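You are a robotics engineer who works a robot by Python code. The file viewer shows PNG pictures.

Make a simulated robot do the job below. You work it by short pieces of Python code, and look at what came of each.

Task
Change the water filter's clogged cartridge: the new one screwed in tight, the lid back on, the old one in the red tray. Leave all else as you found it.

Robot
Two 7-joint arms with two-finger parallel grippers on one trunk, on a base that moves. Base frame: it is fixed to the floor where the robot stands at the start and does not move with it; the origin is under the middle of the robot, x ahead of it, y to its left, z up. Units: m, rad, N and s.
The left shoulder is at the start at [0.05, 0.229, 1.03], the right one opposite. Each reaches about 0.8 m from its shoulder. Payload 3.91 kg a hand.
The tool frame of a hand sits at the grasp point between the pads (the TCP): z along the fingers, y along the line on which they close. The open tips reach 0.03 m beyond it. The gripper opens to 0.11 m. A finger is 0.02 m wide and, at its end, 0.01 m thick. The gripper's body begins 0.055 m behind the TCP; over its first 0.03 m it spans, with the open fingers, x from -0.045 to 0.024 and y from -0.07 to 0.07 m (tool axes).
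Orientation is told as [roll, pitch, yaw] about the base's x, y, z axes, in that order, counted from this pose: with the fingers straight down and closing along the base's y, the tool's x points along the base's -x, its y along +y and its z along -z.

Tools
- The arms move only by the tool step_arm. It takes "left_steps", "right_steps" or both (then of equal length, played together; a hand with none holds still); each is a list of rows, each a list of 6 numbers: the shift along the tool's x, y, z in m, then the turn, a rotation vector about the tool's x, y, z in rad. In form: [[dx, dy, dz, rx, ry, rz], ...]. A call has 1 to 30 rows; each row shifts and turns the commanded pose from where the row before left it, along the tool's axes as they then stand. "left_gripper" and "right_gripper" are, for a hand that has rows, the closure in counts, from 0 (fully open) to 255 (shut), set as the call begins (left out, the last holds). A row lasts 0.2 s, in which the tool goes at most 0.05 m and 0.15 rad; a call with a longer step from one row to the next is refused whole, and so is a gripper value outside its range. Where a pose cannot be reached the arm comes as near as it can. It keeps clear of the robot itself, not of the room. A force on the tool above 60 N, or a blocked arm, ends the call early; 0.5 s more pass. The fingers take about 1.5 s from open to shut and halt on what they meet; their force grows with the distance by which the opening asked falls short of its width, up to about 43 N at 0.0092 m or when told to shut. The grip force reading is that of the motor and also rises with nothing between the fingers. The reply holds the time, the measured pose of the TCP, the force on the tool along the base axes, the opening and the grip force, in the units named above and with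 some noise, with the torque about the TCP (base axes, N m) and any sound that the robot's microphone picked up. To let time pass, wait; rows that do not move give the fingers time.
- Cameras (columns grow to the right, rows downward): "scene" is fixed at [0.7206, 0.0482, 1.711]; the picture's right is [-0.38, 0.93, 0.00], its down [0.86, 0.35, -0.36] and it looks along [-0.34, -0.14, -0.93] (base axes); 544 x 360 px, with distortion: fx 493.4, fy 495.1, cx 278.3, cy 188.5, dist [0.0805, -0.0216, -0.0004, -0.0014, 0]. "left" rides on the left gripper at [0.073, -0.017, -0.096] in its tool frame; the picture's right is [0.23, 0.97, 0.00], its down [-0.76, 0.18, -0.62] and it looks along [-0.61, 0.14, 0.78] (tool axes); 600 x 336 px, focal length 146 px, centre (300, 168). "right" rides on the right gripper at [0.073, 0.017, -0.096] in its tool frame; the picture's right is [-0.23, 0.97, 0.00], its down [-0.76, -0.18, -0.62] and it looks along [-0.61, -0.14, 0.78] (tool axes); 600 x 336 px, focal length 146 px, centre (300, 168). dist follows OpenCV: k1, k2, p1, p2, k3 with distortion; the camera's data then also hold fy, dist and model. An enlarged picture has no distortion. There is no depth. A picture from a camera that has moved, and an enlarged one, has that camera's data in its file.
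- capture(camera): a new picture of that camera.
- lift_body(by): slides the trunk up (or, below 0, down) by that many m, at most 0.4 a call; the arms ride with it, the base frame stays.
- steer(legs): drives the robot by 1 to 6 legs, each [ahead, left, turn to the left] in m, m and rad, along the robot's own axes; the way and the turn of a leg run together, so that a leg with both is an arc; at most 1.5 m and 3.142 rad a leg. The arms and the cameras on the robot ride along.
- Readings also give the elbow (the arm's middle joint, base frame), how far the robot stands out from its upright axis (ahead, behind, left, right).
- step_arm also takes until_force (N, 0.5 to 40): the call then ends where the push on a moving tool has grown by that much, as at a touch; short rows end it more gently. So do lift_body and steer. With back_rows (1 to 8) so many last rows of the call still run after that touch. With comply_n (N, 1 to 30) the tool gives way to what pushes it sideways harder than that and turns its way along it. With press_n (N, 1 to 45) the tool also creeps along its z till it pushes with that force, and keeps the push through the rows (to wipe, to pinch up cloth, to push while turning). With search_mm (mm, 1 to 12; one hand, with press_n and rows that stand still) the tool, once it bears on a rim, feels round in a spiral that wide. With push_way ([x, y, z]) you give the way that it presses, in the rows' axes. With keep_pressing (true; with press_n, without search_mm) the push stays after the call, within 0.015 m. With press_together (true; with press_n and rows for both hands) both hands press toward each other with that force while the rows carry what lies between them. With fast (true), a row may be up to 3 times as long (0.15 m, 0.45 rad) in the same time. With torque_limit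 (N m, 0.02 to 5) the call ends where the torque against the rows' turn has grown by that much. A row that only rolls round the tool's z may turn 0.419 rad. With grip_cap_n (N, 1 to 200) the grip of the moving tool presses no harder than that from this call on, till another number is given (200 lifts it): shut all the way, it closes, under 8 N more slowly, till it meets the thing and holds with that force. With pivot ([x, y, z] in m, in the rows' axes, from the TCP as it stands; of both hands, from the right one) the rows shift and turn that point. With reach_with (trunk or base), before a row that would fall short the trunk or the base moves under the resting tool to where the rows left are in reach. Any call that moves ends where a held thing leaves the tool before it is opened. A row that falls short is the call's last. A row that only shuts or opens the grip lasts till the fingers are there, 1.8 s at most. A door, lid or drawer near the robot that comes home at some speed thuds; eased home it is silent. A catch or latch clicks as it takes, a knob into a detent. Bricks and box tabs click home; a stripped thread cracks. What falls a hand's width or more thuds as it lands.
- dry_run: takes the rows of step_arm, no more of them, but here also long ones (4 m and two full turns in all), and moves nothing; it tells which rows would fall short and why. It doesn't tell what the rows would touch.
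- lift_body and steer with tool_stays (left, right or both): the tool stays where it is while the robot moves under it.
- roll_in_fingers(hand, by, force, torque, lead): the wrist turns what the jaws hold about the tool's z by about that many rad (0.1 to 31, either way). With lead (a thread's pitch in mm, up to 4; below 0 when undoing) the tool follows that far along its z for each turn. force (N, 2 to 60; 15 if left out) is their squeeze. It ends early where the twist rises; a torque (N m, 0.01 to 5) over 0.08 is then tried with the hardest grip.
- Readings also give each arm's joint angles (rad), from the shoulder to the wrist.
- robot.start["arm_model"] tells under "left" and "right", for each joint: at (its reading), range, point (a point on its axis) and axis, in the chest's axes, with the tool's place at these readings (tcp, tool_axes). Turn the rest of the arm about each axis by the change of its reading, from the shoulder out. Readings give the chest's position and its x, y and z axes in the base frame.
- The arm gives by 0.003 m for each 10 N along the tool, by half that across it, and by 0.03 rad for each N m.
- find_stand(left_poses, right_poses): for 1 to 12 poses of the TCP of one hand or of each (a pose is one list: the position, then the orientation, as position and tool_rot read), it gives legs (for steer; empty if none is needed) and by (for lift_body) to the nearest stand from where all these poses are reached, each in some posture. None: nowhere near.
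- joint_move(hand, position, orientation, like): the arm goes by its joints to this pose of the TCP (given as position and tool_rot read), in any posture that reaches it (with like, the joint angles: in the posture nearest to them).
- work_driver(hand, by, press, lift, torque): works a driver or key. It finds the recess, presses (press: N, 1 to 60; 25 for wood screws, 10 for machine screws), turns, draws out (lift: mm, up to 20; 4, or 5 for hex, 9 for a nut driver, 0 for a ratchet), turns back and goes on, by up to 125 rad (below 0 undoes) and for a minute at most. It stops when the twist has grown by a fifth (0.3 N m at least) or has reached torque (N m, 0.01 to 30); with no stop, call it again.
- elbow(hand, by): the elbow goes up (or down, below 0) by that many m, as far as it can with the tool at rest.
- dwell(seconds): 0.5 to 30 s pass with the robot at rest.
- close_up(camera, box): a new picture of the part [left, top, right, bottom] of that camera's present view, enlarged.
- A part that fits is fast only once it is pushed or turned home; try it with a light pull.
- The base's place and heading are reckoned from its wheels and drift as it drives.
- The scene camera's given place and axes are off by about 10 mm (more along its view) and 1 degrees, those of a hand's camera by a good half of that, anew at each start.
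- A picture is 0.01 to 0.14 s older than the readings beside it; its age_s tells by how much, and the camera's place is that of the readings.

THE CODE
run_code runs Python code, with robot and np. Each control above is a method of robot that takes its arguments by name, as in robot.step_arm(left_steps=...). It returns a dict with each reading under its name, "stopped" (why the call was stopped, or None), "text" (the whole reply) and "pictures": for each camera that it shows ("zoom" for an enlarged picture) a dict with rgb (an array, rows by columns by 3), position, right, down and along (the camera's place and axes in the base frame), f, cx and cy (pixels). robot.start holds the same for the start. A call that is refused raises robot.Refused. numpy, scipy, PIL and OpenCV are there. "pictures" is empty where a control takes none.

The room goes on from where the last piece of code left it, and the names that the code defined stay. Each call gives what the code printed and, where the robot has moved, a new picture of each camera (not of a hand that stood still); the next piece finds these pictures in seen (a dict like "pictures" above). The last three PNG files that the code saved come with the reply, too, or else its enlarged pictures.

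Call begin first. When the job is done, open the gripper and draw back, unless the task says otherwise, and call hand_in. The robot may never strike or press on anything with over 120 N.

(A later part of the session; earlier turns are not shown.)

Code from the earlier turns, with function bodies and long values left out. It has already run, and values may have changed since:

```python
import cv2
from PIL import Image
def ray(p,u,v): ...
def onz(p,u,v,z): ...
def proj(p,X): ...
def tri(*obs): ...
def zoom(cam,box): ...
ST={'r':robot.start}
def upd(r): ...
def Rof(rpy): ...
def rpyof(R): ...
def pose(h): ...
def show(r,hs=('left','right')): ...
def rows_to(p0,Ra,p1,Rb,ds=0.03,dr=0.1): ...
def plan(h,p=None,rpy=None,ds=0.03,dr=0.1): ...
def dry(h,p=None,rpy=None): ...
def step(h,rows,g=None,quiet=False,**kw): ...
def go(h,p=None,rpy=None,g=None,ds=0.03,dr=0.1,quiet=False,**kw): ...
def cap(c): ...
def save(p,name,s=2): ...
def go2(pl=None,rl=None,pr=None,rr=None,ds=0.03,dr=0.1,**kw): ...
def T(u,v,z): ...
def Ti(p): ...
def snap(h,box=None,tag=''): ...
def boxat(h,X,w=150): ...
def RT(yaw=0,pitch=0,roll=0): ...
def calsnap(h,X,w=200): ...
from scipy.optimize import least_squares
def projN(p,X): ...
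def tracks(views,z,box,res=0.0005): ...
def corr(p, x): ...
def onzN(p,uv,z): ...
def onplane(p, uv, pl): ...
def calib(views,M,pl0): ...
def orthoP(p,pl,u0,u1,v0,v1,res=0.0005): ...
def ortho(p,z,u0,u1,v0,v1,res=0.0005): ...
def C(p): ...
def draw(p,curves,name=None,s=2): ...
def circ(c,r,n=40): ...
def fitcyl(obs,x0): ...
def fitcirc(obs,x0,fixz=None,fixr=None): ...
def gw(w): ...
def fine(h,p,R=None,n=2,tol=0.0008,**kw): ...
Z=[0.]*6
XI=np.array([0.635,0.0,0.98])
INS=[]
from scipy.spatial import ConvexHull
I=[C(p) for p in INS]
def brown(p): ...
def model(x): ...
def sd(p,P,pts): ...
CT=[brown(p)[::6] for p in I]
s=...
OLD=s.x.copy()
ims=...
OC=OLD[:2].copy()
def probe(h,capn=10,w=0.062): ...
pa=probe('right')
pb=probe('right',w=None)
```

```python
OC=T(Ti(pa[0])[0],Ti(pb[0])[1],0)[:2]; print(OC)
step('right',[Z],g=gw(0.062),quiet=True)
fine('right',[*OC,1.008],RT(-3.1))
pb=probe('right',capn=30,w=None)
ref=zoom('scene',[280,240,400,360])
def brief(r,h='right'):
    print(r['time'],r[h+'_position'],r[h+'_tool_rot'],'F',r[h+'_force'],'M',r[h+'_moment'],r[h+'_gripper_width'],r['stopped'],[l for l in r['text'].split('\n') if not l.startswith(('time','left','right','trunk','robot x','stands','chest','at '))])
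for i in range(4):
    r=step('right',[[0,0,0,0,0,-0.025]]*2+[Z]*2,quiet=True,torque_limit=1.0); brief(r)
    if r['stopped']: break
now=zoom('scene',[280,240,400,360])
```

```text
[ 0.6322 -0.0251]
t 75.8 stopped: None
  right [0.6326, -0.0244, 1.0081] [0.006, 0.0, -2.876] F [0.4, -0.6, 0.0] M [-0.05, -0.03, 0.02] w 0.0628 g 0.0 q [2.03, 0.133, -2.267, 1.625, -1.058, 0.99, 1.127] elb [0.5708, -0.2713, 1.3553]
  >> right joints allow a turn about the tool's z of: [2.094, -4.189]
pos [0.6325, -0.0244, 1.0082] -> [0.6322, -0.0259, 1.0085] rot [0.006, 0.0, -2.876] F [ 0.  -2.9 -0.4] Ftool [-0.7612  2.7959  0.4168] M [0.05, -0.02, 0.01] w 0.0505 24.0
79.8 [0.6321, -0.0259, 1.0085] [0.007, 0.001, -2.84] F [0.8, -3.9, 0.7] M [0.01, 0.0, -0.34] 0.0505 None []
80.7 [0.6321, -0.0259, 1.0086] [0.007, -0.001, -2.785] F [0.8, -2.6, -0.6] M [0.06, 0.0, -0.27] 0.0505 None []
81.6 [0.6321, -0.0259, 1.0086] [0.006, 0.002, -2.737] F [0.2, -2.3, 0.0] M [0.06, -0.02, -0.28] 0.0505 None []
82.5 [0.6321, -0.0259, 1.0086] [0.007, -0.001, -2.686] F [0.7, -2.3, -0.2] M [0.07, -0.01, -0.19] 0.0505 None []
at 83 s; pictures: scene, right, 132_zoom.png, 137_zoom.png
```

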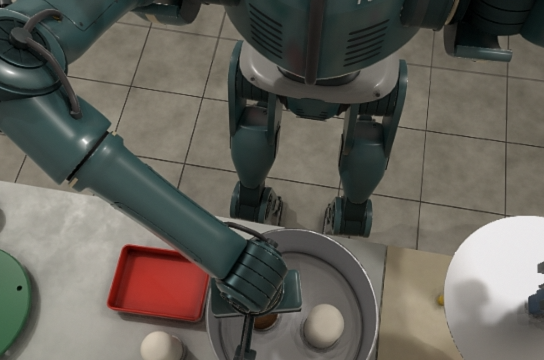

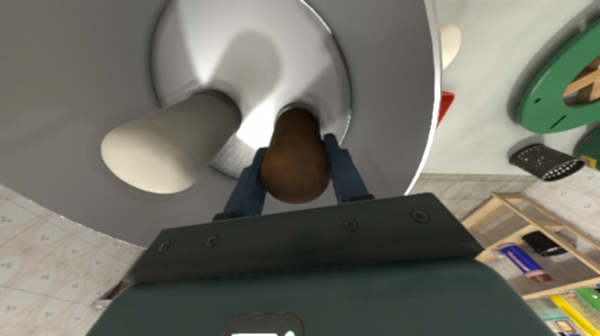

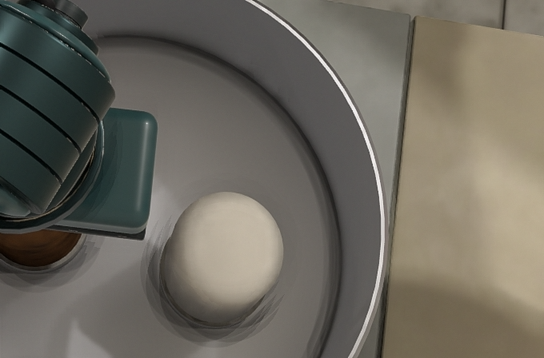

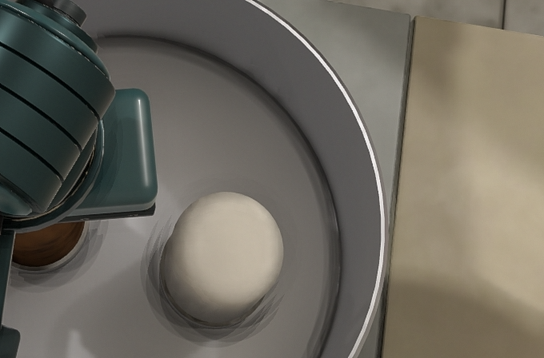

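```python
OC=np.array([0.6321,-0.0256]); Z0=1.0085; Y0=-2.876
def turn_to(yaw,z,dr=0.1,**kw):
    rows=plan('right',[*OC,z],[0,0,yaw],dr=dr)+[Z]*3
    r=step('right',rows,quiet=True,**kw); brief(r); return r
for y in np.arange(-2.3,0.95,0.45):
    r=turn_to(y,Z0+0.003*(y-Y0)/(2*np.pi),torque_limit=0.6)
    if r['stopped'] or np.linalg.norm(r['right_force'])>12: break
print(r['text'])
```

```text
84.0 [0.6321, -0.0259, 1.0087] [0.005, 0.002, -2.291] F [0.5, -2.5, 1.6] M [-0.25, -0.11, -0.05] 0.0505 None []
85.7 [0.6321, -0.0258, 1.0089] [0.003, -0.001, -1.852] F [-0.5, -3.5, 0.2] M [-0.18, -0.4, -0.03] 0.0505 None []
87.4 [0.632, -0.0258, 1.009] [0.002, 0.001, -1.399] F [-0.9, -3.3, 0.3] M [-0.13, -0.4, -0.02] 0.0505 None []
89.1 [0.6317, -0.0243, 1.008] [0.002, 0.0, -0.948] F [-1.6, -3.8, -0.6] M [-0.12, -0.33, -0.04] 0.0505 None []
90.8 [0.6353, -0.0257, 1.0086] [0.001, 0.006, -0.502] F [1.9, -0.7, -5.0] M [-0.04, -0.31, -0.02] 0.0505 None []
92.5 [0.6295, -0.0255, 1.0097] [-0.003, 0.007, -0.051] F [1.5, 0.8, -6.2] M [-0.03, -0.03, 0.0] 0.0505 None []
94.2 [0.6332, -0.0253, 1.0093] [-0.003, 0.005, 0.405] F [-0.9, 0.8, -7.8] M [-0.16, 0.15, 0.01] 0.0505 None []
95.9 [0.6312, -0.0262, 1.0111] [-0.006, 0.007, 0.846] F [1.0, -2.2, -10.1] M [-0.38, 0.06, 0.07] 0.0505 None []
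time: 95.9
left_position: [0.5257, 0.3035, 1.1599]
left_tool_rot: [0.001, 0.003, 0.228]
left_force: [0.0, 0.0, -1.6]
left_mean force: [-0.03, -0.4, -2.28]
left_moment: [0.02, 0.01, 0.02]
left_gripper_width: 0.0347
left_grip_force: 33.7
left_joint angles: [1.768, 1.131, -1.436, 1.864, -1.395, 1.847, -2.375]
left_elbow: [0.2675, 0.4352, 1.2663]
right_position: [0.6312, -0.0262, 1.0111]
right_tool_rot: [-0.006, 0.007, 0.846]
right_force: [1.0, -2.2, -10.1]
right_mean force: [0.84, -0.76, -10.23]
right_moment: [-0.38, 0.06, 0.07]
right_gripper_width: 0.0505
right_grip_force: 24.0
right_joint angles: [1.773, 0.281, -1.927, 1.63, -1.388, 1.272, -2.478]
right_elbow: [0.5915, -0.3082, 1.2877]
right joints allow a turn about the tool's z of: [5.76, -0.524]
trunk travel left (down, up): [-0.451, 0.052]
robot x, y, heading: [0.1842, -0.0973, 0.224]
stands out: [0.501, 0.295, 0.566, 0.361]
chest position: [0.189, -0.0987, 1.2326]
chest axes: [[0.9747, 0.2233, -0.001], [-0.2233, 0.9747, 0.0], [0.0009, 0.0002, 1.0]]
at 96 s; pictures: scene, right
```

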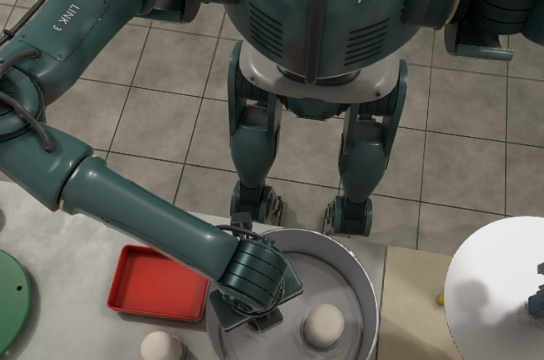

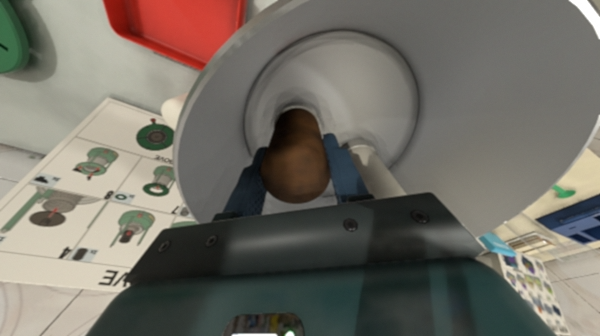

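```python
r=step('right',[[0,0,0.001,0,0,0]]*3+[Z]*3,quiet=True); brief(r)
r=step('right',[Z],g=gw(0.062),quiet=True); brief(r)
r=step('right',[[0,0,0,0,0,0.31]]*12,quiet=True,until_force=8); brief(r)
fine('right',[*OC,1.0105],RT(-3.1))
pb=probe('right',capn=25,w=None)
TOT=3.72
for i in range(4):
    r=step('right',[[0,0,-0.003*0.1/(2*np.pi),0,0,-0.1]]*9+[Z]*3,quiet=True,torque_limit=0.6); brief(r); TOT+=0.9
    if r['stopped'] or np.linalg.norm(r['right_force'])>12: break
print(TOT)
```

```text
97.2 [0.6319, -0.0257, 1.0091] [0.001, 0.003, 0.846] F [2.2, -1.8, -6.7] M [-0.25, 0.23, -0.05] 0.0505 None []
98.7 [0.6322, -0.0254, 1.009] [0.003, 0.003, 0.846] F [0.5, -0.5, -0.8] M [0.01, -0.01, 0.02] 0.0626 None []
101.5 [0.6304, -0.0247, 1.0105] [0.0, 0.007, -2.875] F [-0.3, -0.2, 0.2] M [-0.03, -0.02, 0.01] 0.0626 None []
t 102.7 stopped: None
  right [0.6318, -0.0252, 1.0105] [0.003, -0.002, -2.875] F [0.4, -0.7, 0.0] M [0.02, -0.01, -0.05] w 0.0626 g 0.0 q [1.986, 0.169, -2.213, 1.632, -1.127, 1.031, 1.159] elb [0.5782, -0.2819, 1.3474]
  >> right joints allow a turn about the tool's z of: [2.094, -4.189]
pos [0.6318, -0.0252, 1.0107] -> [0.6319, -0.025, 1.0107] rot [0.003, -0.002, -2.875] F [-0.1  0.8  0.8] Ftool [ 0.1127 -0.7957 -0.8026] M [-0.01, 0.01, -0.02] w 0.0506 25.2
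108.0 [0.6323, -0.0254, 1.011] [0.003, -0.002, -1.969] F [-0.1, -2.2, 0.7] M [0.02, 0.03, -0.06] 0.0506 None []
110.5 [0.6335, -0.0263, 1.0108] [0.003, -0.002, -1.071] F [1.2, -3.0, 0.3] M [0.11, -0.21, -0.05] 0.0506 None []
113.0 [0.6338, -0.0258, 1.0111] [0.002, -0.002, -0.171] F [3.6, -2.3, 0.4] M [0.28, -0.07, -0.05] 0.0506 None []
115.5 [0.6329, -0.0253, 1.0114] [0.001, -0.002, 0.728] F [2.2, -0.6, 2.1] M [0.25, 0.18, -0.02] 0.0506 None []
7.320000000000001
at 116 s; pictures: scene, right
```

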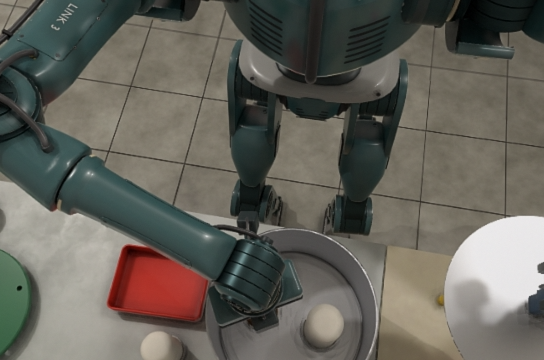

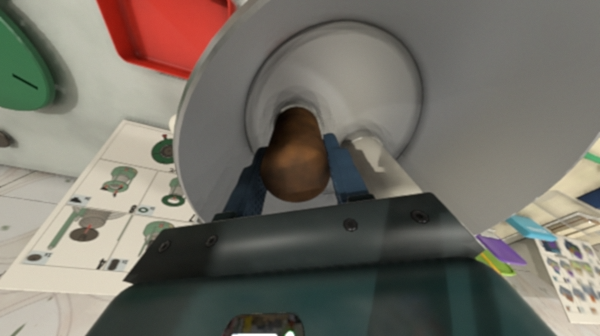

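```python
for i in range(4):
    r=step('right',[[0,0,-0.001,0,0,0]]*2+[Z]*3,quiet=True); brief(r)
    if r['right_force'][2]<-6: break
a1=snap('right',[220,70,380,160])
```

```text
116.6 [0.6329, -0.0253, 1.0115] [0.001, -0.002, 0.728] F [3.2, 0.5, -2.5] M [0.22, 0.11, -0.03] 0.0506 None []
117.7 [0.6318, -0.0254, 1.0122] [0.002, 0.0, 0.726] F [-0.6, -0.4, -8.0] M [0.23, 0.06, 0.06] 0.0506 None []
at 118 s; pictures: scene, 163_zoom.png
```

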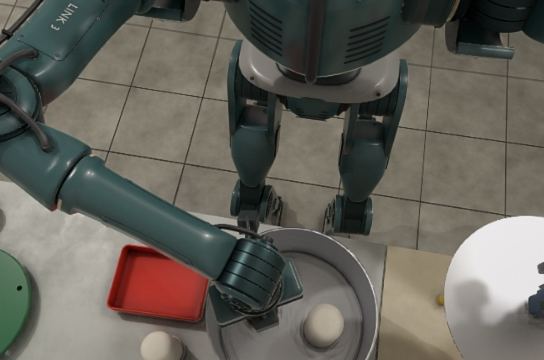

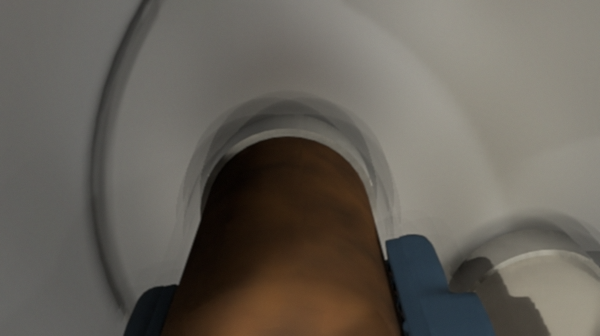

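```python
OC=np.array([0.6325,-0.0256])
def stroke_off(z,relax):
    global TOT
    r=step('right',[[0,0,relax/3,0,0,0]]*3+[Z]*2,quiet=True); brief(r)
    r=step('right',[Z],g=gw(0.062),quiet=True)
    back=pose('right')[1]; yaw=ST['r']['right_tool_rot'][2]
    r=step('right',[[0,0,0,0,0,(yaw+2.875)/12]]*12,quiet=True,until_force=8)
    fine('right',[*OC,z],RT(-3.1))
    pb=probe('right',capn=25,w=None)
    r=step('right',[[0,0,-0.001,0,0,0]]*2+[Z]*3,quiet=True); brief(r)
    for i in range(6):
        r=step('right',[[0,0,-0.002*0.1/(2*np.pi),0,0,-0.1]]*6+[Z]*3,quiet=True,torque_limit=0.6); TOT+=0.6; print(round(TOT,2),end=' '); brief(r)
        if r['stopped'] or np.linalg.norm(r['right_force'])>12: break
stroke_off(1.011,0.003)
```

```text
118.8 [0.6318, -0.0256, 1.012] [0.002, -0.001, 0.725] F [-0.8, -2.2, -1.8] M [0.17, 0.1, 0.06] 0.0506 None []
t 123.2 stopped: None
  right [0.6325, -0.025, 1.012] [0.003, 0.006, -2.872] F [0.3, -0.5, 0.2] M [0.03, -0.02, -0.02] w 0.0616 g 0.0 q [1.99, 0.173, -2.208, 1.635, -1.134, 1.031, 1.161] elb [0.5737, -0.2816, 1.3477]
  >> right joints allow a turn about the tool's z of: [2.094, -4.189]
pos [0.6325, -0.0252, 1.012] -> [0.6328, -0.0253, 1.0119] rot [0.003, 0.006, -2.872] F [ 0.9 -0.7 -0.4] Ftool [0.6786 0.9132 0.4068] M [0.0, -0.03, -0.02] w 0.0509 25.8
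127.1 [0.6328, -0.0253, 1.0119] [0.003, 0.006, -2.872] F [-1.4, -0.4, -6.3] M [0.01, -0.03, -0.04] 0.0509 None []
7.92 129.0 [0.6324, -0.0247, 1.0121] [0.001, 0.004, -2.275] F [-1.1, -0.5, -6.5] M [0.04, -0.03, 0.0] 0.0509 None []
8.52 130.9 [0.6335, -0.0248, 1.0119] [0.001, 0.004, -1.678] F [0.6, -0.8, -5.5] M [0.31, 0.19, 0.03] 0.0509 None []
9.12 132.8 [0.6322, -0.025, 1.0118] [0.002, 0.001, -1.071] F [-1.2, 0.8, -2.3] M [0.29, 0.11, 0.01] 0.0509 None []
9.72 134.7 [0.6316, -0.0259, 1.013] [0.0, 0.002, -0.47] F [-3.2, 0.8, -3.8] M [0.08, 0.33, -0.04] 0.0509 None []
10.32 136.6 [0.6314, -0.0274, 1.0123] [0.002, 0.003, 0.126] F [-2.5, -3.0, -2.7] M [-0.04, 0.24, -0.04] 0.0509 None []
10.92 138.5 [0.632, -0.027, 1.0133] [0.001, 0.002, 0.73] F [-1.9, -3.1, -1.8] M [-0.07, 0.27, -0.02] 0.0509 None []
at 139 s; pictures: scene
```

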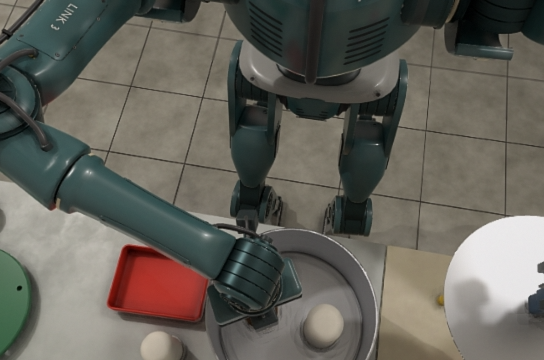

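```python
for i in range(5):
    r=step('right',[[0,0,-0.001,0,0,0]]*2+[Z]*3,quiet=True); brief(r)
    if r['right_force'][2]<-6: break
a1=snap('right',[220,70,380,160])
```

```text
139.6 [0.6331, -0.0261, 1.0134] [0.001, 0.002, 0.73] F [0.6, -1.5, -6.7] M [-0.11, 0.29, 0.05] 0.0509 None []
at 140 s; pictures: scene, 182_zoom.png
```

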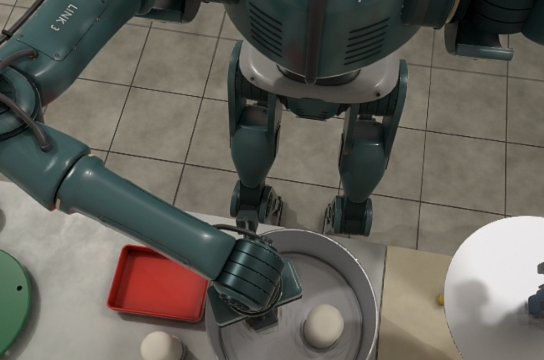

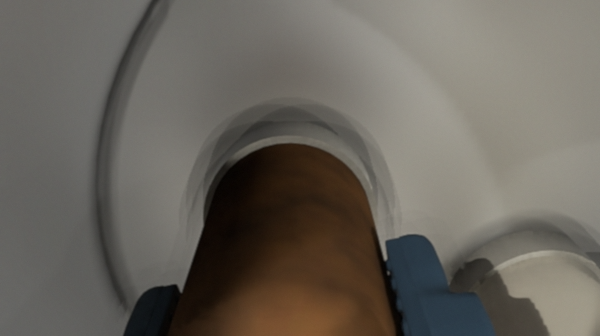

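```python
stroke_off(1.0135,0.002)
for i in range(5):
    r=step('right',[[0,0,-0.001,0,0,0]]*2+[Z]*3,quiet=True); brief(r)
    if r['right_force'][2]<-6: break
a1=snap('right',[220,70,380,160])
```

```text
140.7 [0.6335, -0.0258, 1.0133] [0.001, 0.002, 0.728] F [1.7, -3.8, -4.4] M [-0.09, 0.21, -0.01] 0.0509 None []
t 146.1 stopped: None
  right [0.6327, -0.0248, 1.0136] [0.001, 0.0, -2.876] F [0.2, 0.6, -0.7] M [0.03, -0.01, -0.01] w 0.0615 g 0.0 q [1.974, 0.185, -2.182, 1.632, -1.15, 1.056, 1.169] elb [0.581, -0.2843, 1.3428]
  >> right joints allow a turn about the tool's z of: [2.094, -4.189]
pos [0.6328, -0.0248, 1.0136] -> [0.6331, -0.0253, 1.0136] rot [0.003, 0.001, -2.878] F [ 0.1 -0.3  0.7] Ftool [ 0.0191  0.3178 -0.699 ] M [-0.03, -0.02, -0.01] w 0.0509 24.8
150.0 [0.6331, -0.0253, 1.0136] [0.003, 0.001, -2.878] F [-1.1, 0.5, -5.4] M [0.05, -0.09, -0.04] 0.0509 None []
11.52 151.9 [0.6341, -0.0262, 1.0143] [0.005, -0.001, -2.281] F [-0.7, -2.0, -6.6] M [0.02, 0.01, -0.06] 0.0509 None []
12.12 153.8 [0.6333, -0.0259, 1.0151] [0.003, -0.001, -1.679] F [1.1, -3.3, -3.5] M [0.12, -0.26, -0.03] 0.0509 None []
12.72 155.7 [0.6326, -0.0254, 1.0134] [0.001, 0.0, -1.077] F [-0.4, -3.3, -5.5] M [0.1, -0.3, 0.07] 0.0509 None []
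13.32 157.6 [0.6354, -0.0237, 1.0134] [0.002, 0.001, -0.479] F [1.6, 1.1, -2.4] M [0.02, -0.01, 0.01] 0.0509 None []
13.92 159.5 [0.6339, -0.0238, 1.0139] [0.003, 0.002, 0.12] F [3.6, 4.4, -3.7] M [0.05, -0.01, 0.0] 0.0509 None []
14.52 161.4 [0.6325, -0.0234, 1.0148] [0.003, -0.001, 0.724] F [0.6, 5.1, -3.2] M [-0.09, -0.02, -0.02] 0.0509 None []
162.5 [0.6325, -0.0253, 1.0133] [0.001, 0.0, 0.724] F [0.3, 2.4, -7.1] M [0.01, -0.11, -0.05] 0.0509 None []
at 163 s; pictures: scene, 200_zoom.png
```

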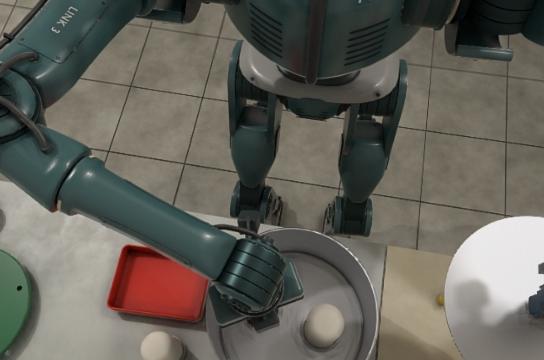

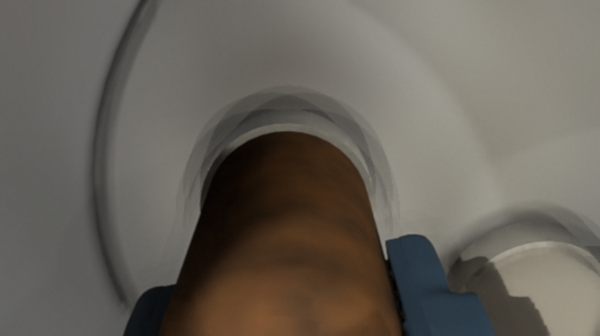

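```python
r=step('right',[[0,0,0.001,0,0,0]]*3+[Z]*2,quiet=True); brief(r)
r=step('right',[Z],g=gw(0.064),quiet=True)
go('right',[*OC,1.1],RT(0.5),ds=0.02,quiet=True,until_force=8)
INS2=[];FT=[]
for (u,v,z,yaw,pit) in [(0.56,-0.25,1.15,0,0),(0.60,-0.16,1.13,0,0),(0.67,-0.10,1.14,-0.8,0)]:
    r=go('right',T(u,v,z),RT(yaw,pit),g=0,quiet=True)
    upd(robot.dwell(seconds=0.5))
    INS2.append(snap('right',boxat('right',XI,220))); FT.append(snap('right',boxat('right',[*OC,0.935],100)))
I2=[C(p) for p in INS2]
CT=[brown(p)[::6] for p in I2]
CT[0]=CT[0][~((CT[0][:,0]>275)&(CT[0][:,1]>165))&~((CT[0][:,0]<245)&(CT[0][:,1]<165))]
s=least_squares(lambda x:np.concatenate([sd(p,model(x),c_) for p,c_ in zip(I2,CT)]),OLD,loss='soft_l1',x_scale=0.001)
print(OLD,s.x,np.sqrt(np.mean(s.fun**2)))
Image.fromarray(np.vstack([np.hstack([a['rgb'],b['rgb']]) for a,b in zip(INS2,FT)]).astype(np.uint8)).save('v.png')
```

```text
163.6 [0.6325, -0.0253, 1.0133] [0.001, -0.001, 0.724] F [2.1, 2.5, 0.8] M [-0.02, -0.01, 0.03] 0.0509 None []
[ 0.6327 -0.0271  0.0255  0.9373  1.04    0.0248] [ 0.6303 -0.0266  0.0252  0.9407  1.0376  0.0132] 0.6833477419670856
at 174 s; pictures: scene, right, v.png
```

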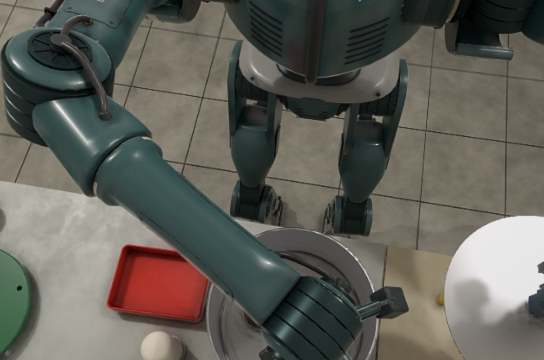

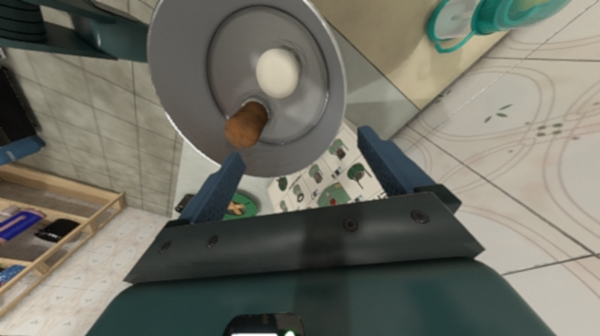

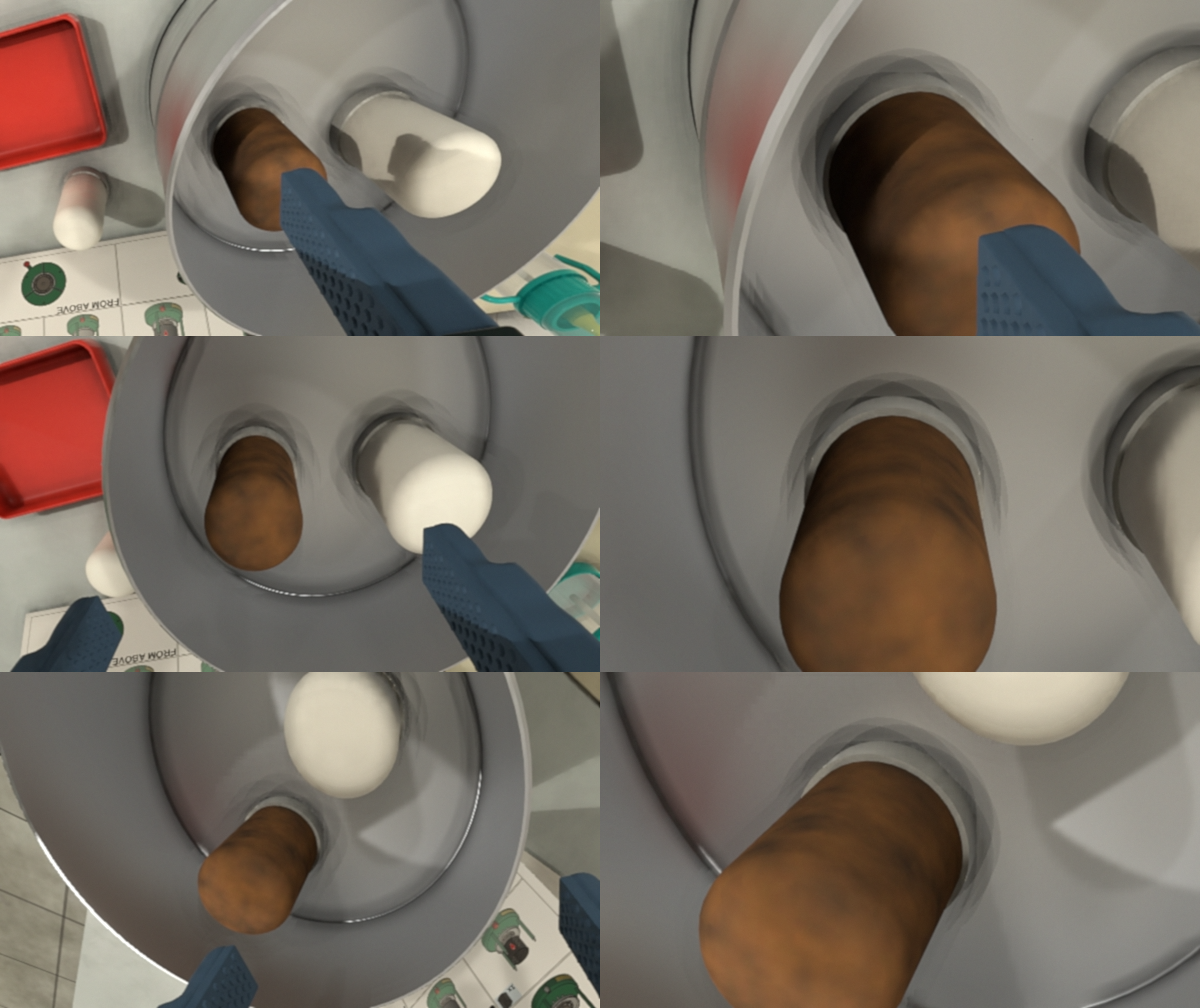

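```python
go('right',[*OC,1.10],RT(-3.1),g=gw(0.07),dr=0.14,quiet=True)
fine('right',[*OC,1.075],RT(-3.1))
r=go('right',[*OC,1.0125],RT(-3.1),ds=0.01,until_force=6)
def pulltest():
    z0=pose('right')[0][2]
    for i in range(5):
        r=step('right',[[0,0,-0.001,0,0,0]]*2+[Z]*4,quiet=True); brief(r)
        if r['right_mean force'][2]<-6: return False
    return True
def stroke2(z):
    global TOT
    fine('right',[*OC,z],RT(-3.1))
    pb=probe('right',capn=25,w=None)
    r=step('right',[[0,0,-0.0006,0,0,0]]*2+[Z]*3,quiet=True); brief(r)
    for i in range(6):
        r=step('right',[[0,0,-0.0015*0.1/(2*np.pi),0,0,-0.1]]*6+[Z]*3,quiet=True,torque_limit=0.6); TOT+=0.6; print(round(TOT,2),end=' '); brief(r)
        if r['stopped'] or np.linalg.norm(r['right_force'])>12: break
    return pulltest()
free=stroke2(1.0125); print(free)
a1=snap('right',[220,70,380,160])
```

```text
t 179.4 stopped: None
  right [0.6319, -0.0244, 1.0761] [0.008, 0.002, -2.873] F [0.8, -0.3, -0.3] M [-0.02, -0.02, 0.02] w 0.0697 g 0.1 q [2.204, 0.122, -2.285, 1.628, -0.871, 1.045, 1.028] elb [0.5475, -0.2748, 1.4081]
  >> right joints allow a turn about the tool's z of: [2.269, -4.189]
t 182.3 stopped: None
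  right [0.6322, -0.0262, 1.0115] [-0.001, 0.001, -2.87] F [-0.1, 0.3, 0.8] M [0.03, -0.02, 0.05] w 0.0697 g 0.1 q [2.032, 0.143, -2.262, 1.632, -1.061, 0.988, 1.126] elb [0.5697, -0.2748, 1.3582]
  >> right joints allow a turn about the tool's z of: [2.094, -4.189]
t 183.3 stopped: None
  right [0.6346, -0.0247, 1.012] [-0.001, 0.0, -2.873] F [0.0, -0.1, 0.1] M [0.0, 0.02, -0.01] w 0.0697 g 0.1 q [2.028, 0.143, -2.262, 1.623, -1.059, 0.991, 1.117] elb [0.5726, -0.2749, 1.3581]
  >> right joints allow a turn about the tool's z of: [2.094, -4.189]
pos [0.6347, -0.0248, 1.012] -> [0.6338, -0.024, 1.0124] rot [-0.003, -0.002, -2.873] F [-1.1  3.  -0.8] Ftool [-0.2628 -3.1819  0.8101] M [0.02, -0.03, -0.02] w 0.0506 25.1
187.4 [0.6338, -0.024, 1.0124] [-0.003, -0.002, -2.873] F [-0.7, 2.8, -1.5] M [0.0, -0.01, -0.01] 0.0506 None []
15.12 189.3 [0.6343, -0.023, 1.0123] [-0.004, 0.003, -2.274] F [-2.0, 6.2, -1.3] M [-0.15, 0.13, -0.01] 0.0506 None []
15.72 191.2 [0.6332, -0.023, 1.0122] [0.0, 0.002, -1.674] F [-3.4, 6.6, -0.5] M [-0.19, 0.22, -0.07] 0.0506 None []
16.32 193.1 [0.6294, -0.0252, 1.0136] [-0.002, 0.001, -1.076] F [-6.7, 4.7, 0.0] M [-0.08, 0.1, -0.05] 0.0506 None []
16.92 195.0 [0.6311, -0.0261, 1.0124] [-0.001, 0.001, -0.476] F [-6.8, -0.7, 0.0] M [-0.01, 0.14, -0.05] 0.0505 None []
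17.52 196.9 [0.6308, -0.028, 1.0128] [-0.002, 0.003, 0.124] F [-7.6, -4.8, 0.8] M [0.08, 0.13, 0.01] 0.0505 None []
18.12 198.8 [0.6338, -0.028, 1.0123] [0.001, 0.001, 0.719] F [-2.9, -7.4, 0.2] M [0.02, 0.12, 0.02] 0.0505 None []
200.1 [0.634, -0.0275, 1.0124] [-0.004, 0.003, 0.719] F [-2.3, -6.0, -2.6] M [0.08, 0.15, -0.02] 0.0505 None []
201.4 [0.6344, -0.0273, 1.0132] [-0.004, 0.003, 0.719] F [-2.1, -6.9, -3.9] M [0.08, 0.14, 0.0] 0.0505 None []
202.7 [0.6345, -0.0273, 1.0162] [-0.01, 0.008, 0.726] F [-1.3, -2.7, -11.0] M [-0.46, 0.13, -0.02] 0.0505 None []
False
at 203 s; pictures: scene, right, 243_zoom.png
```

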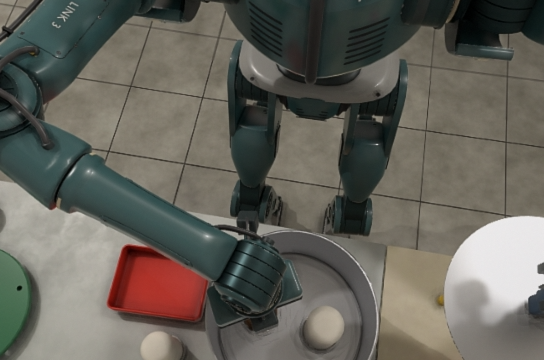

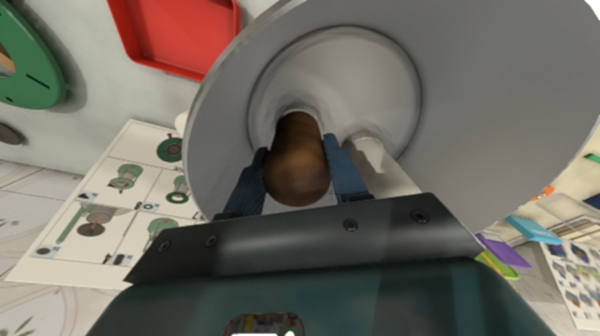

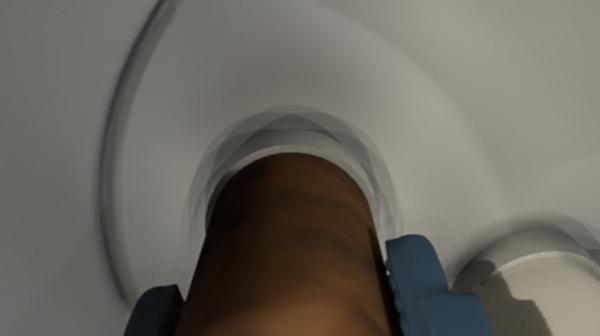

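```python
r=step('right',[[0,0,0.001,0,0,0]]*5+[Z]*4,quiet=True); brief(r)
r=step('right',[Z],g=gw(0.062),quiet=True); brief(r)
now=zoom('scene',[280,240,400,360])
Image.fromarray(np.hstack([ref['rgb'],now['rgb'],(np.abs(ref['rgb'].astype(int)-now['rgb'])*3).clip(0,255)]).astype(np.uint8)).save('v.png')
```

```text
204.6 [0.6332, -0.0267, 1.0133] [-0.006, -0.001, 0.729] F [-2.8, -6.6, -4.5] M [-0.14, 0.03, -0.03] 0.0505 None []
206.2 [0.6328, -0.0263, 1.0135] [-0.001, -0.005, 0.727] F [0.2, 0.0, 0.0] M [0.02, 0.0, 0.01] 0.0627 None []
at 206 s; pictures: scene, right, v.png
```

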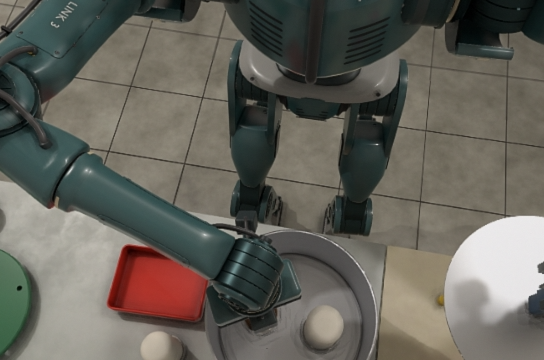

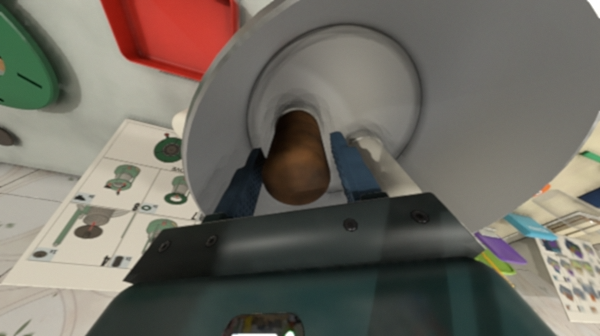

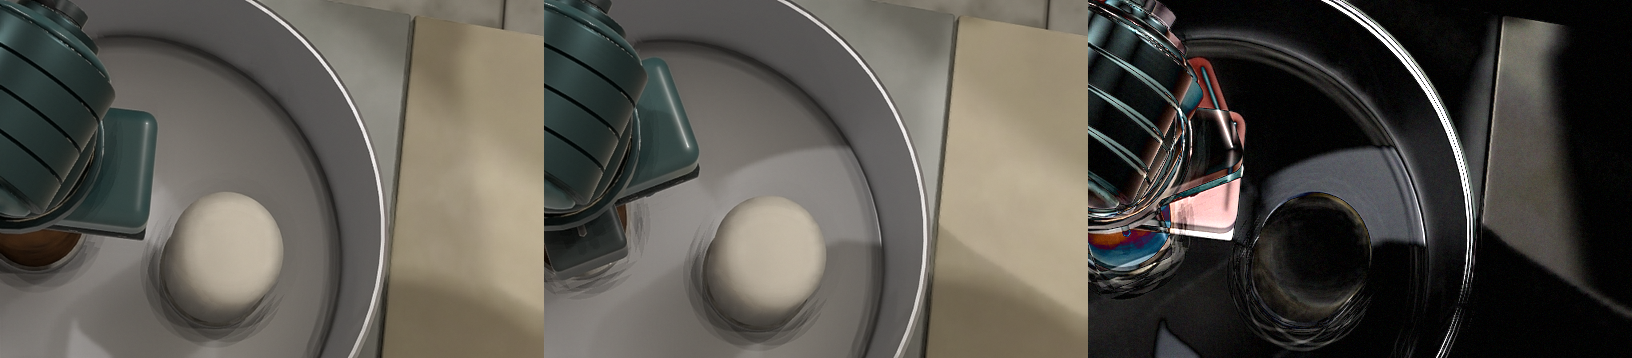

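```python
def centre_y(h='right',w=0.062,capn=10,k=3000.,n=3,open_after=True):
    r0=step(h,[Z]*4,quiet=True)
    step(h,[Z],g=255,grip_cap_n=capn,quiet=True)
    for i in range(n):
        r=step(h,[Z]*4,quiet=True); p,R=pose(h); F=R.T@np.array(r[h+'_mean force'])
        print('  ',p,'Ft',F,'M',r[h+'_moment'],r[h+'_gripper_width'])
        if abs(F[1])<0.9: break
        step(h,[[0,float(np.clip(F[1]/k,-0.002,0.002)),0,0,0,0]],quiet=True)
    if open_after: step(h,[Z],g=gw(w),quiet=True)
    return p,R
c1=centre_y()
step('right',[[0,0,0,0,0,0.26]]*6,quiet=True,until_force=8)
c2=centre_y()
def axis2(c1,c2):
    A=np.array([c1[1][:2,1],c2[1][:2,1]]); b=np.array([c1[1][:2,1]@c1[0][:2],c2[1][:2,1]@c2[0][:2]]); return np.linalg.solve(A,b)
print(axis2(c1,c2))
a1=snap('right',[220,70,380,160])
```

```text
[ 0.6333 -0.028   1.0138] Ft [ 0.5327 -0.3284 -0.4209] M [-0.02, 0.0, -0.02] 0.0509
   [ 0.635  -0.0239  1.0136] Ft [-1.0507  2.3951 -0.3184] M [0.02, -0.02, 0.02] 0.0509
   [ 0.635  -0.0239  1.0136] Ft [-0.9924  2.2996 -0.0284] M [0.01, 0.02, 0.0] 0.0509
   [ 0.6351 -0.0239  1.0136] Ft [-0.0281 -0.0122 -0.2801] M [-0.02, 0.0, -0.01] 0.0509
[ 0.6363 -0.0253]
at 218 s; pictures: scene, right, 262_zoom.png
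```

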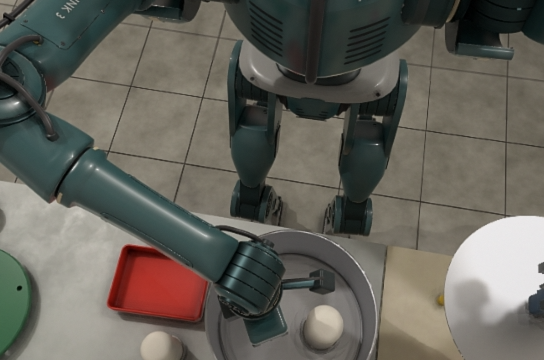

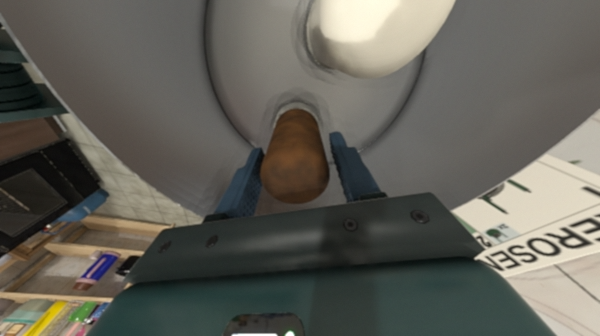

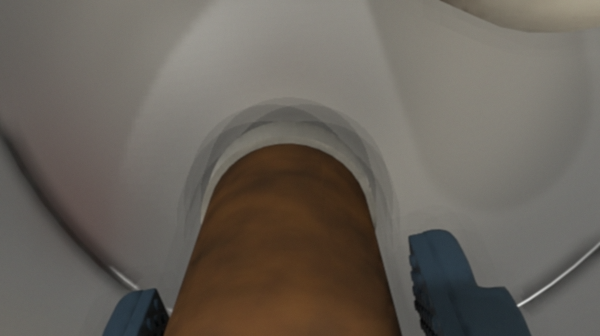

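```python
OC=np.array([0.6358,-0.0253])
r=go('right',[*OC,1.0136],RT(-1.06))
r=upd(robot.roll_in_fingers(hand='right',by=-6.3,force=15,lead=-1.5)); show(r,('right',))
a1=snap('right',[220,70,380,160])
```

```text
t 218.2 stopped: None
  right [0.6358, -0.0239, 1.0128] [-0.002, -0.006, -0.834] F [0.0, -0.7, -0.2] M [0.0, 0.04, 0.0] w 0.0617 g 0.0 q [1.854, 0.246, -2.033, 1.613, -1.295, 1.187, -0.834] elb [0.587, -0.2982, 1.3091]
  >> right joints allow a turn about the tool's z of: [4.189, -2.094]
t 236.3 stopped: it has come off its thread and is still held
  right [0.6373, -0.0263, 1.0162] [-0.002, 0.003, 0.912] F [-0.3, 0.7, -2.8] M [0.02, -0.01, -0.01] w 0.0505 g 12.2 q [1.681, 0.312, -1.794, 1.613, -1.473, 1.382, -2.548] elb [0.5994, -0.3165, 1.262]
  >> fingers rolled: -4.887
  >> strokes: 3
  >> stopped: it has come off its thread and is still held
at 236 s; pictures: scene, right, 266_zoom.png
```

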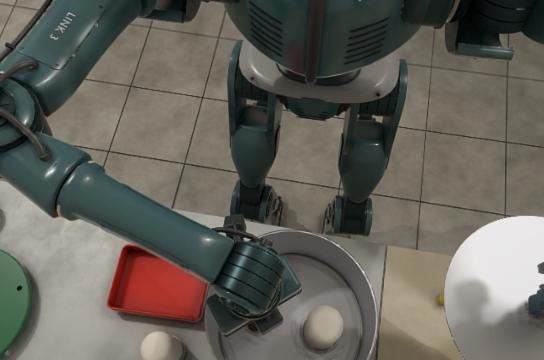

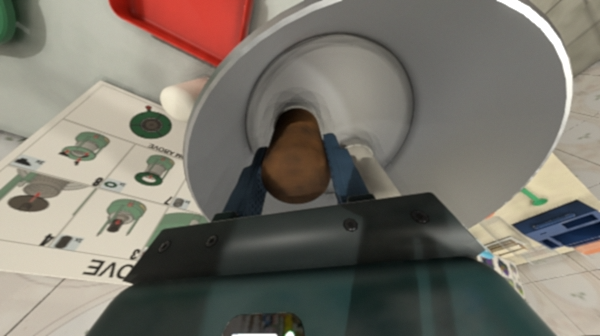

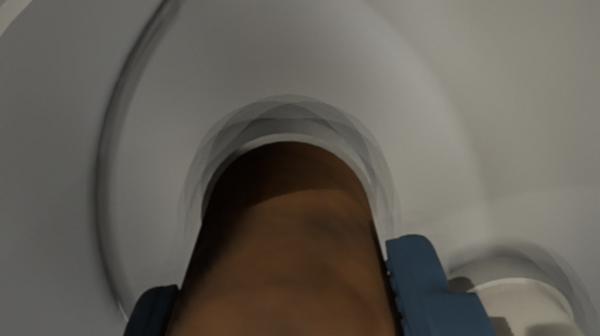

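```python
r=step('right',[Z]*4,g=255,grip_cap_n=25,quiet=True); brief(r)
ok=True
for i in range(7):
    r=step('right',[[0,0,-0.001,0,0,0]]*(2 if i<4 else 4)+[Z]*3,quiet=True); brief(r)
    if r['right_mean force'][2]<-6: ok=False;break
a1=snap('right',[220,70,380,160])
```

```text
237.2 [0.6375, -0.0262, 1.0161] [-0.002, 0.003, 0.912] F [-0.2, 0.6, -2.4] M [0.01, -0.01, -0.04] 0.0505 None []
238.3 [0.637, -0.0259, 1.0195] [-0.002, 0.003, 0.912] F [0.0, 0.3, -1.7] M [0.01, -0.01, 0.0] 0.0505 None []
239.4 [0.636, -0.0247, 1.023] [-0.002, 0.003, 0.912] F [0.2, 0.9, -2.4] M [-0.01, 0.01, 0.0] 0.0505 None []
240.5 [0.6355, -0.0243, 1.0245] [-0.002, 0.003, 0.912] F [0.4, 0.1, -2.3] M [-0.02, 0.0, 0.01] 0.0505 None []
241.6 [0.6375, -0.025, 1.0276] [-0.002, 0.003, 0.912] F [-0.3, -0.7, -2.7] M [-0.02, -0.01, 0.01] 0.0507 None []
243.1 [0.6378, -0.0251, 1.0313] [-0.002, 0.003, 0.912] F [0.2, -0.1, -2.5] M [-0.02, 0.01, 0.01] 0.0507 None []
244.6 [0.6363, -0.025, 1.0342] [-0.002, 0.003, 0.912] F [0.0, -0.2, -2.6] M [-0.01, -0.01, 0.02] 0.0507 None []
246.1 [0.6372, -0.0254, 1.0382] [-0.002, 0.003, 0.912] F [0.0, 0.2, -4.2] M [0.01, -0.03, 0.06] 0.0507 None []
at 246 s; pictures: scene, right, 276_zoom.png
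```

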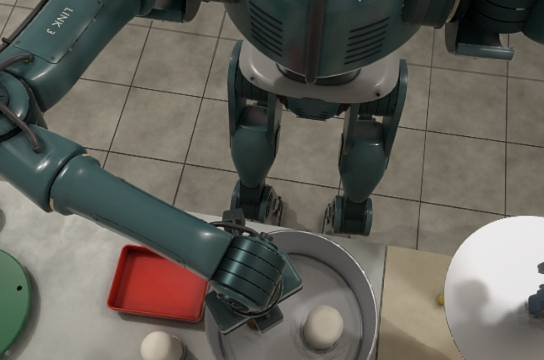

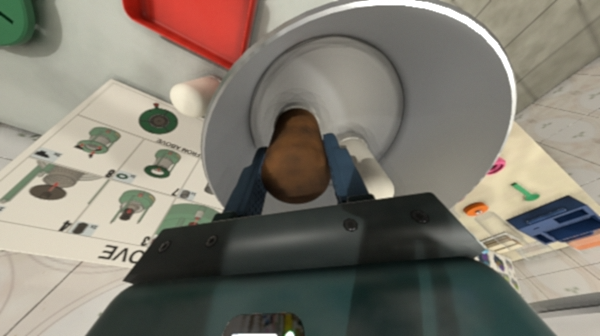

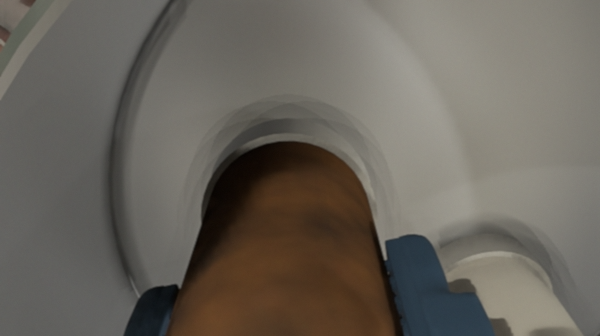

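```python
r=go('right',[0.637,-0.0253,1.17],None,ds=0.01,until_force=6)
b1=snap('left',[0,40,200,200])
if not r['stopped']:
    r=go('right',T(0.568,-0.375,1.15),RT(0),ds=0.025)
s_seat=zoom('scene',[215,260,305,350])
```

```text
t 251.9 stopped: None
  right [0.6368, -0.0236, 1.1702] [-0.002, 0.005, 0.912] F [-0.1, 0.3, -2.3] M [0.0, -0.01, -0.01] w 0.0507 g 24.8 q [1.913, 0.302, -1.621, 1.527, -1.246, 1.641, -2.602] elb [0.5842, -0.3176, 1.3363]
  >> right joints allow a turn about the tool's z of: [6.109, -0.349]
t 254.2 stopped: None
  right [0.6379, -0.2394, 1.1503] [-0.003, -0.003, 0.23] F [0.1, 0.6, -3.0] M [-0.01, 0.0, -0.03] w 0.0507 g 24.9 q [1.965, 0.986, -1.707, 1.974, -1.3, 1.665, -2.161] elb [0.5146, -0.5101, 1.3068]
  >> right joints allow a turn about the tool's z of: [5.411, -0.873]
at 254 s; pictures: scene, right, 279_zoom.png, 281_zoom.png
```

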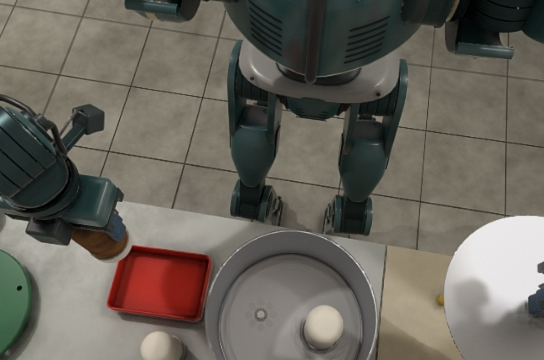

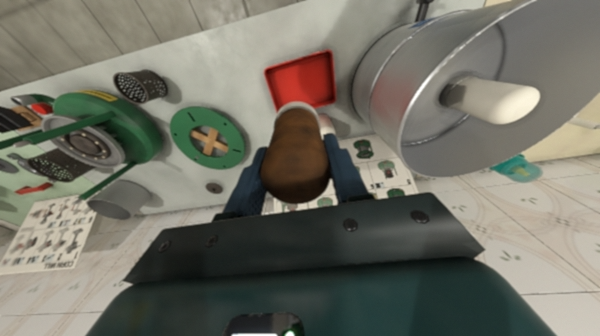

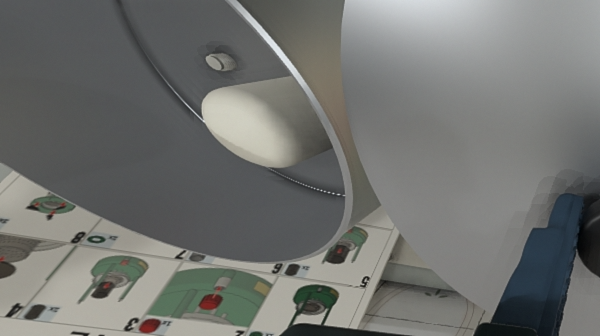

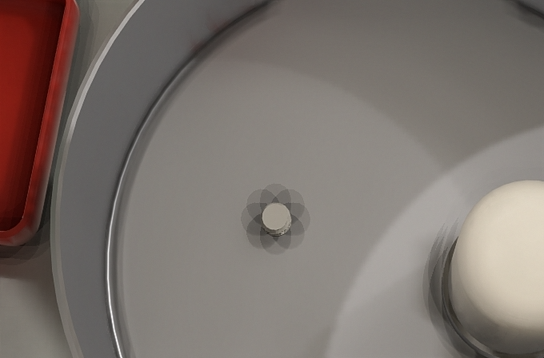

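```python
r=go('right',T(0.566,-0.385,0.90),RT(0),ds=0.025)
a1=snap('right',[170,10,420,170])
```

```text
t 256.8 stopped: None
  right [0.6374, -0.2481, 0.8995] [0.002, -0.002, 0.221] F [-0.6, 0.7, -2.6] M [0.0, 0.0, -0.04] w 0.0507 g 25.1 q [1.506, 0.956, -1.96, 1.93, -1.773, 1.169, -2.117] elb [0.5304, -0.5013, 1.209]
  >> right joints allow a turn about the tool's z of: [5.061, -0.873]
at 257 s; pictures: scene, right, 284_zoom.png
```

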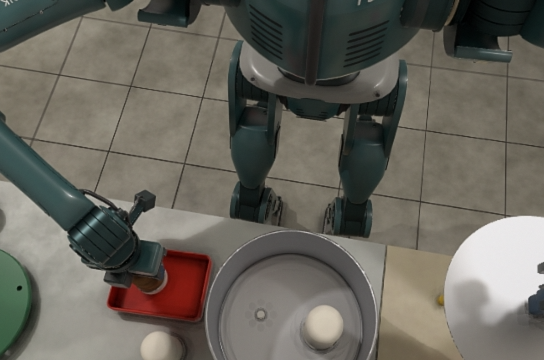

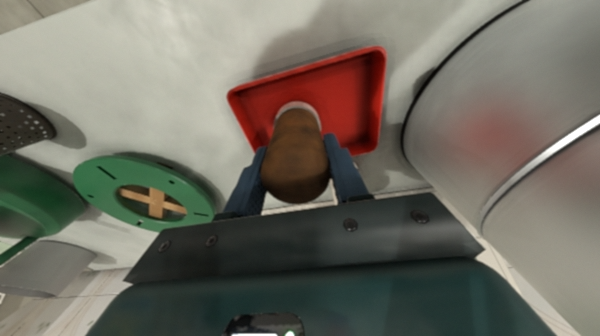

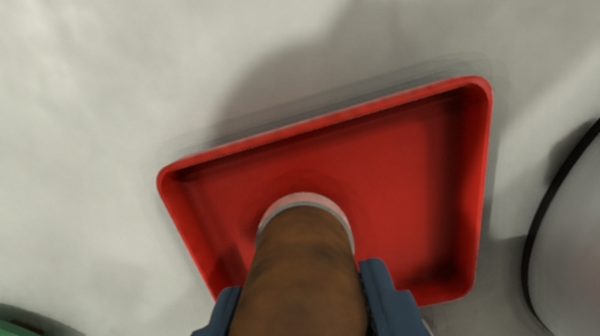

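```python
r=step('right',[[0,0,0.002,0,0,0]]*22,until_force=3.5)
r=step('right',[Z]*3,quiet=True); brief(r)
if r['right_mean force'][2]>-1:
    step('right',[Z],g=gw(0.08),quiet=True)
    r=go('right',T(0.566,-0.385,0.97),RT(0),ds=0.02,until_force=6)
```

```text
t 260.4 stopped: stopped in row 15 (right hand): the force on the tool changed by as much as was asked; the commanded pose now lies on the row's line, as far along as the tool got
  right [0.6371, -0.248, 0.8745] [0.002, -0.002, 0.221] F [0.1, 0.4, -2.7] M [-0.02, -0.01, -0.01] w 0.0507 g 24.8 q [1.449, 0.932, -1.972, 1.887, -1.815, 1.121, -2.112] elb [0.535, -0.4974, 1.1989]
  >> right joints allow a turn about the tool's z of: [5.236, -0.873]
  >> stopped in row 15 (right hand): the force on the tool changed by as much as was asked; the commanded pose now lies on the row's line, as far along as the tool got
261.0 [0.6371, -0.2479, 0.8745] [0.002, -0.002, 0.221] F [0.7, -0.1, -2.7] M [-0.02, 0.0, 0.03] 0.0507 None []
at 261 s; pictures: scene, right
```

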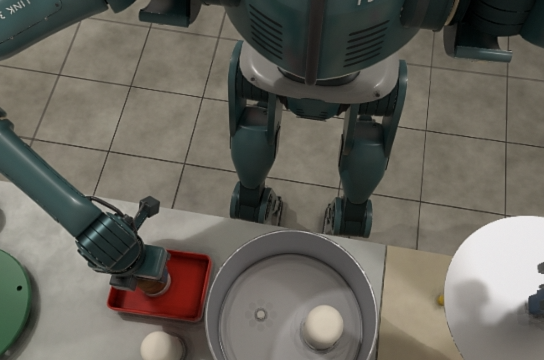

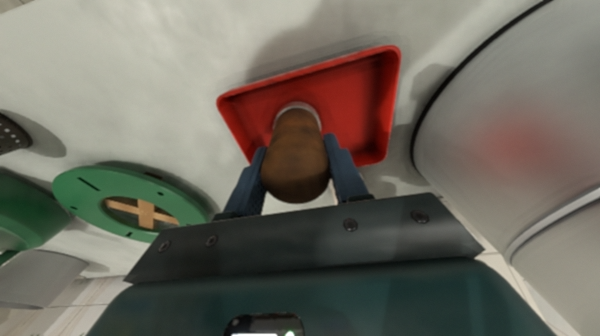

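```python
def settle(h,target=-0.5,n=8,d=0.001):
    for i in range(n):
        r=step(h,[[0,0,d,0,0,0]]+[Z]*4,quiet=True); print(r[h+'_position'],r[h+'_mean force'],r[h+'_moment'])
        if r[h+'_mean force'][2]>target: return True
    return False
if settle('right'):
    step('right',[Z],g=gw(0.08),quiet=True)
    r=go('right',T(0.566,-0.385,0.97),RT(0),ds=0.02,until_force=6)
```

```text
[0.6371, -0.2479, 0.8744] [-0.6, -0.44, 0.11] [0.0, -0.01, -0.01]
t 267.2 stopped: None
  right [0.6368, -0.2501, 0.968] [0.004, 0.0, 0.227] F [0.3, 0.0, 0.1] M [-0.03, 0.01, -0.03] w 0.0797 g 0.1 q [1.618, 1.018, -1.866, 2.007, -1.656, 1.328, -2.147] elb [0.5206, -0.516, 1.2312]
  >> right joints allow a turn about the tool's z of: [5.061, -0.873]
at 267 s; pictures: scene, right
```

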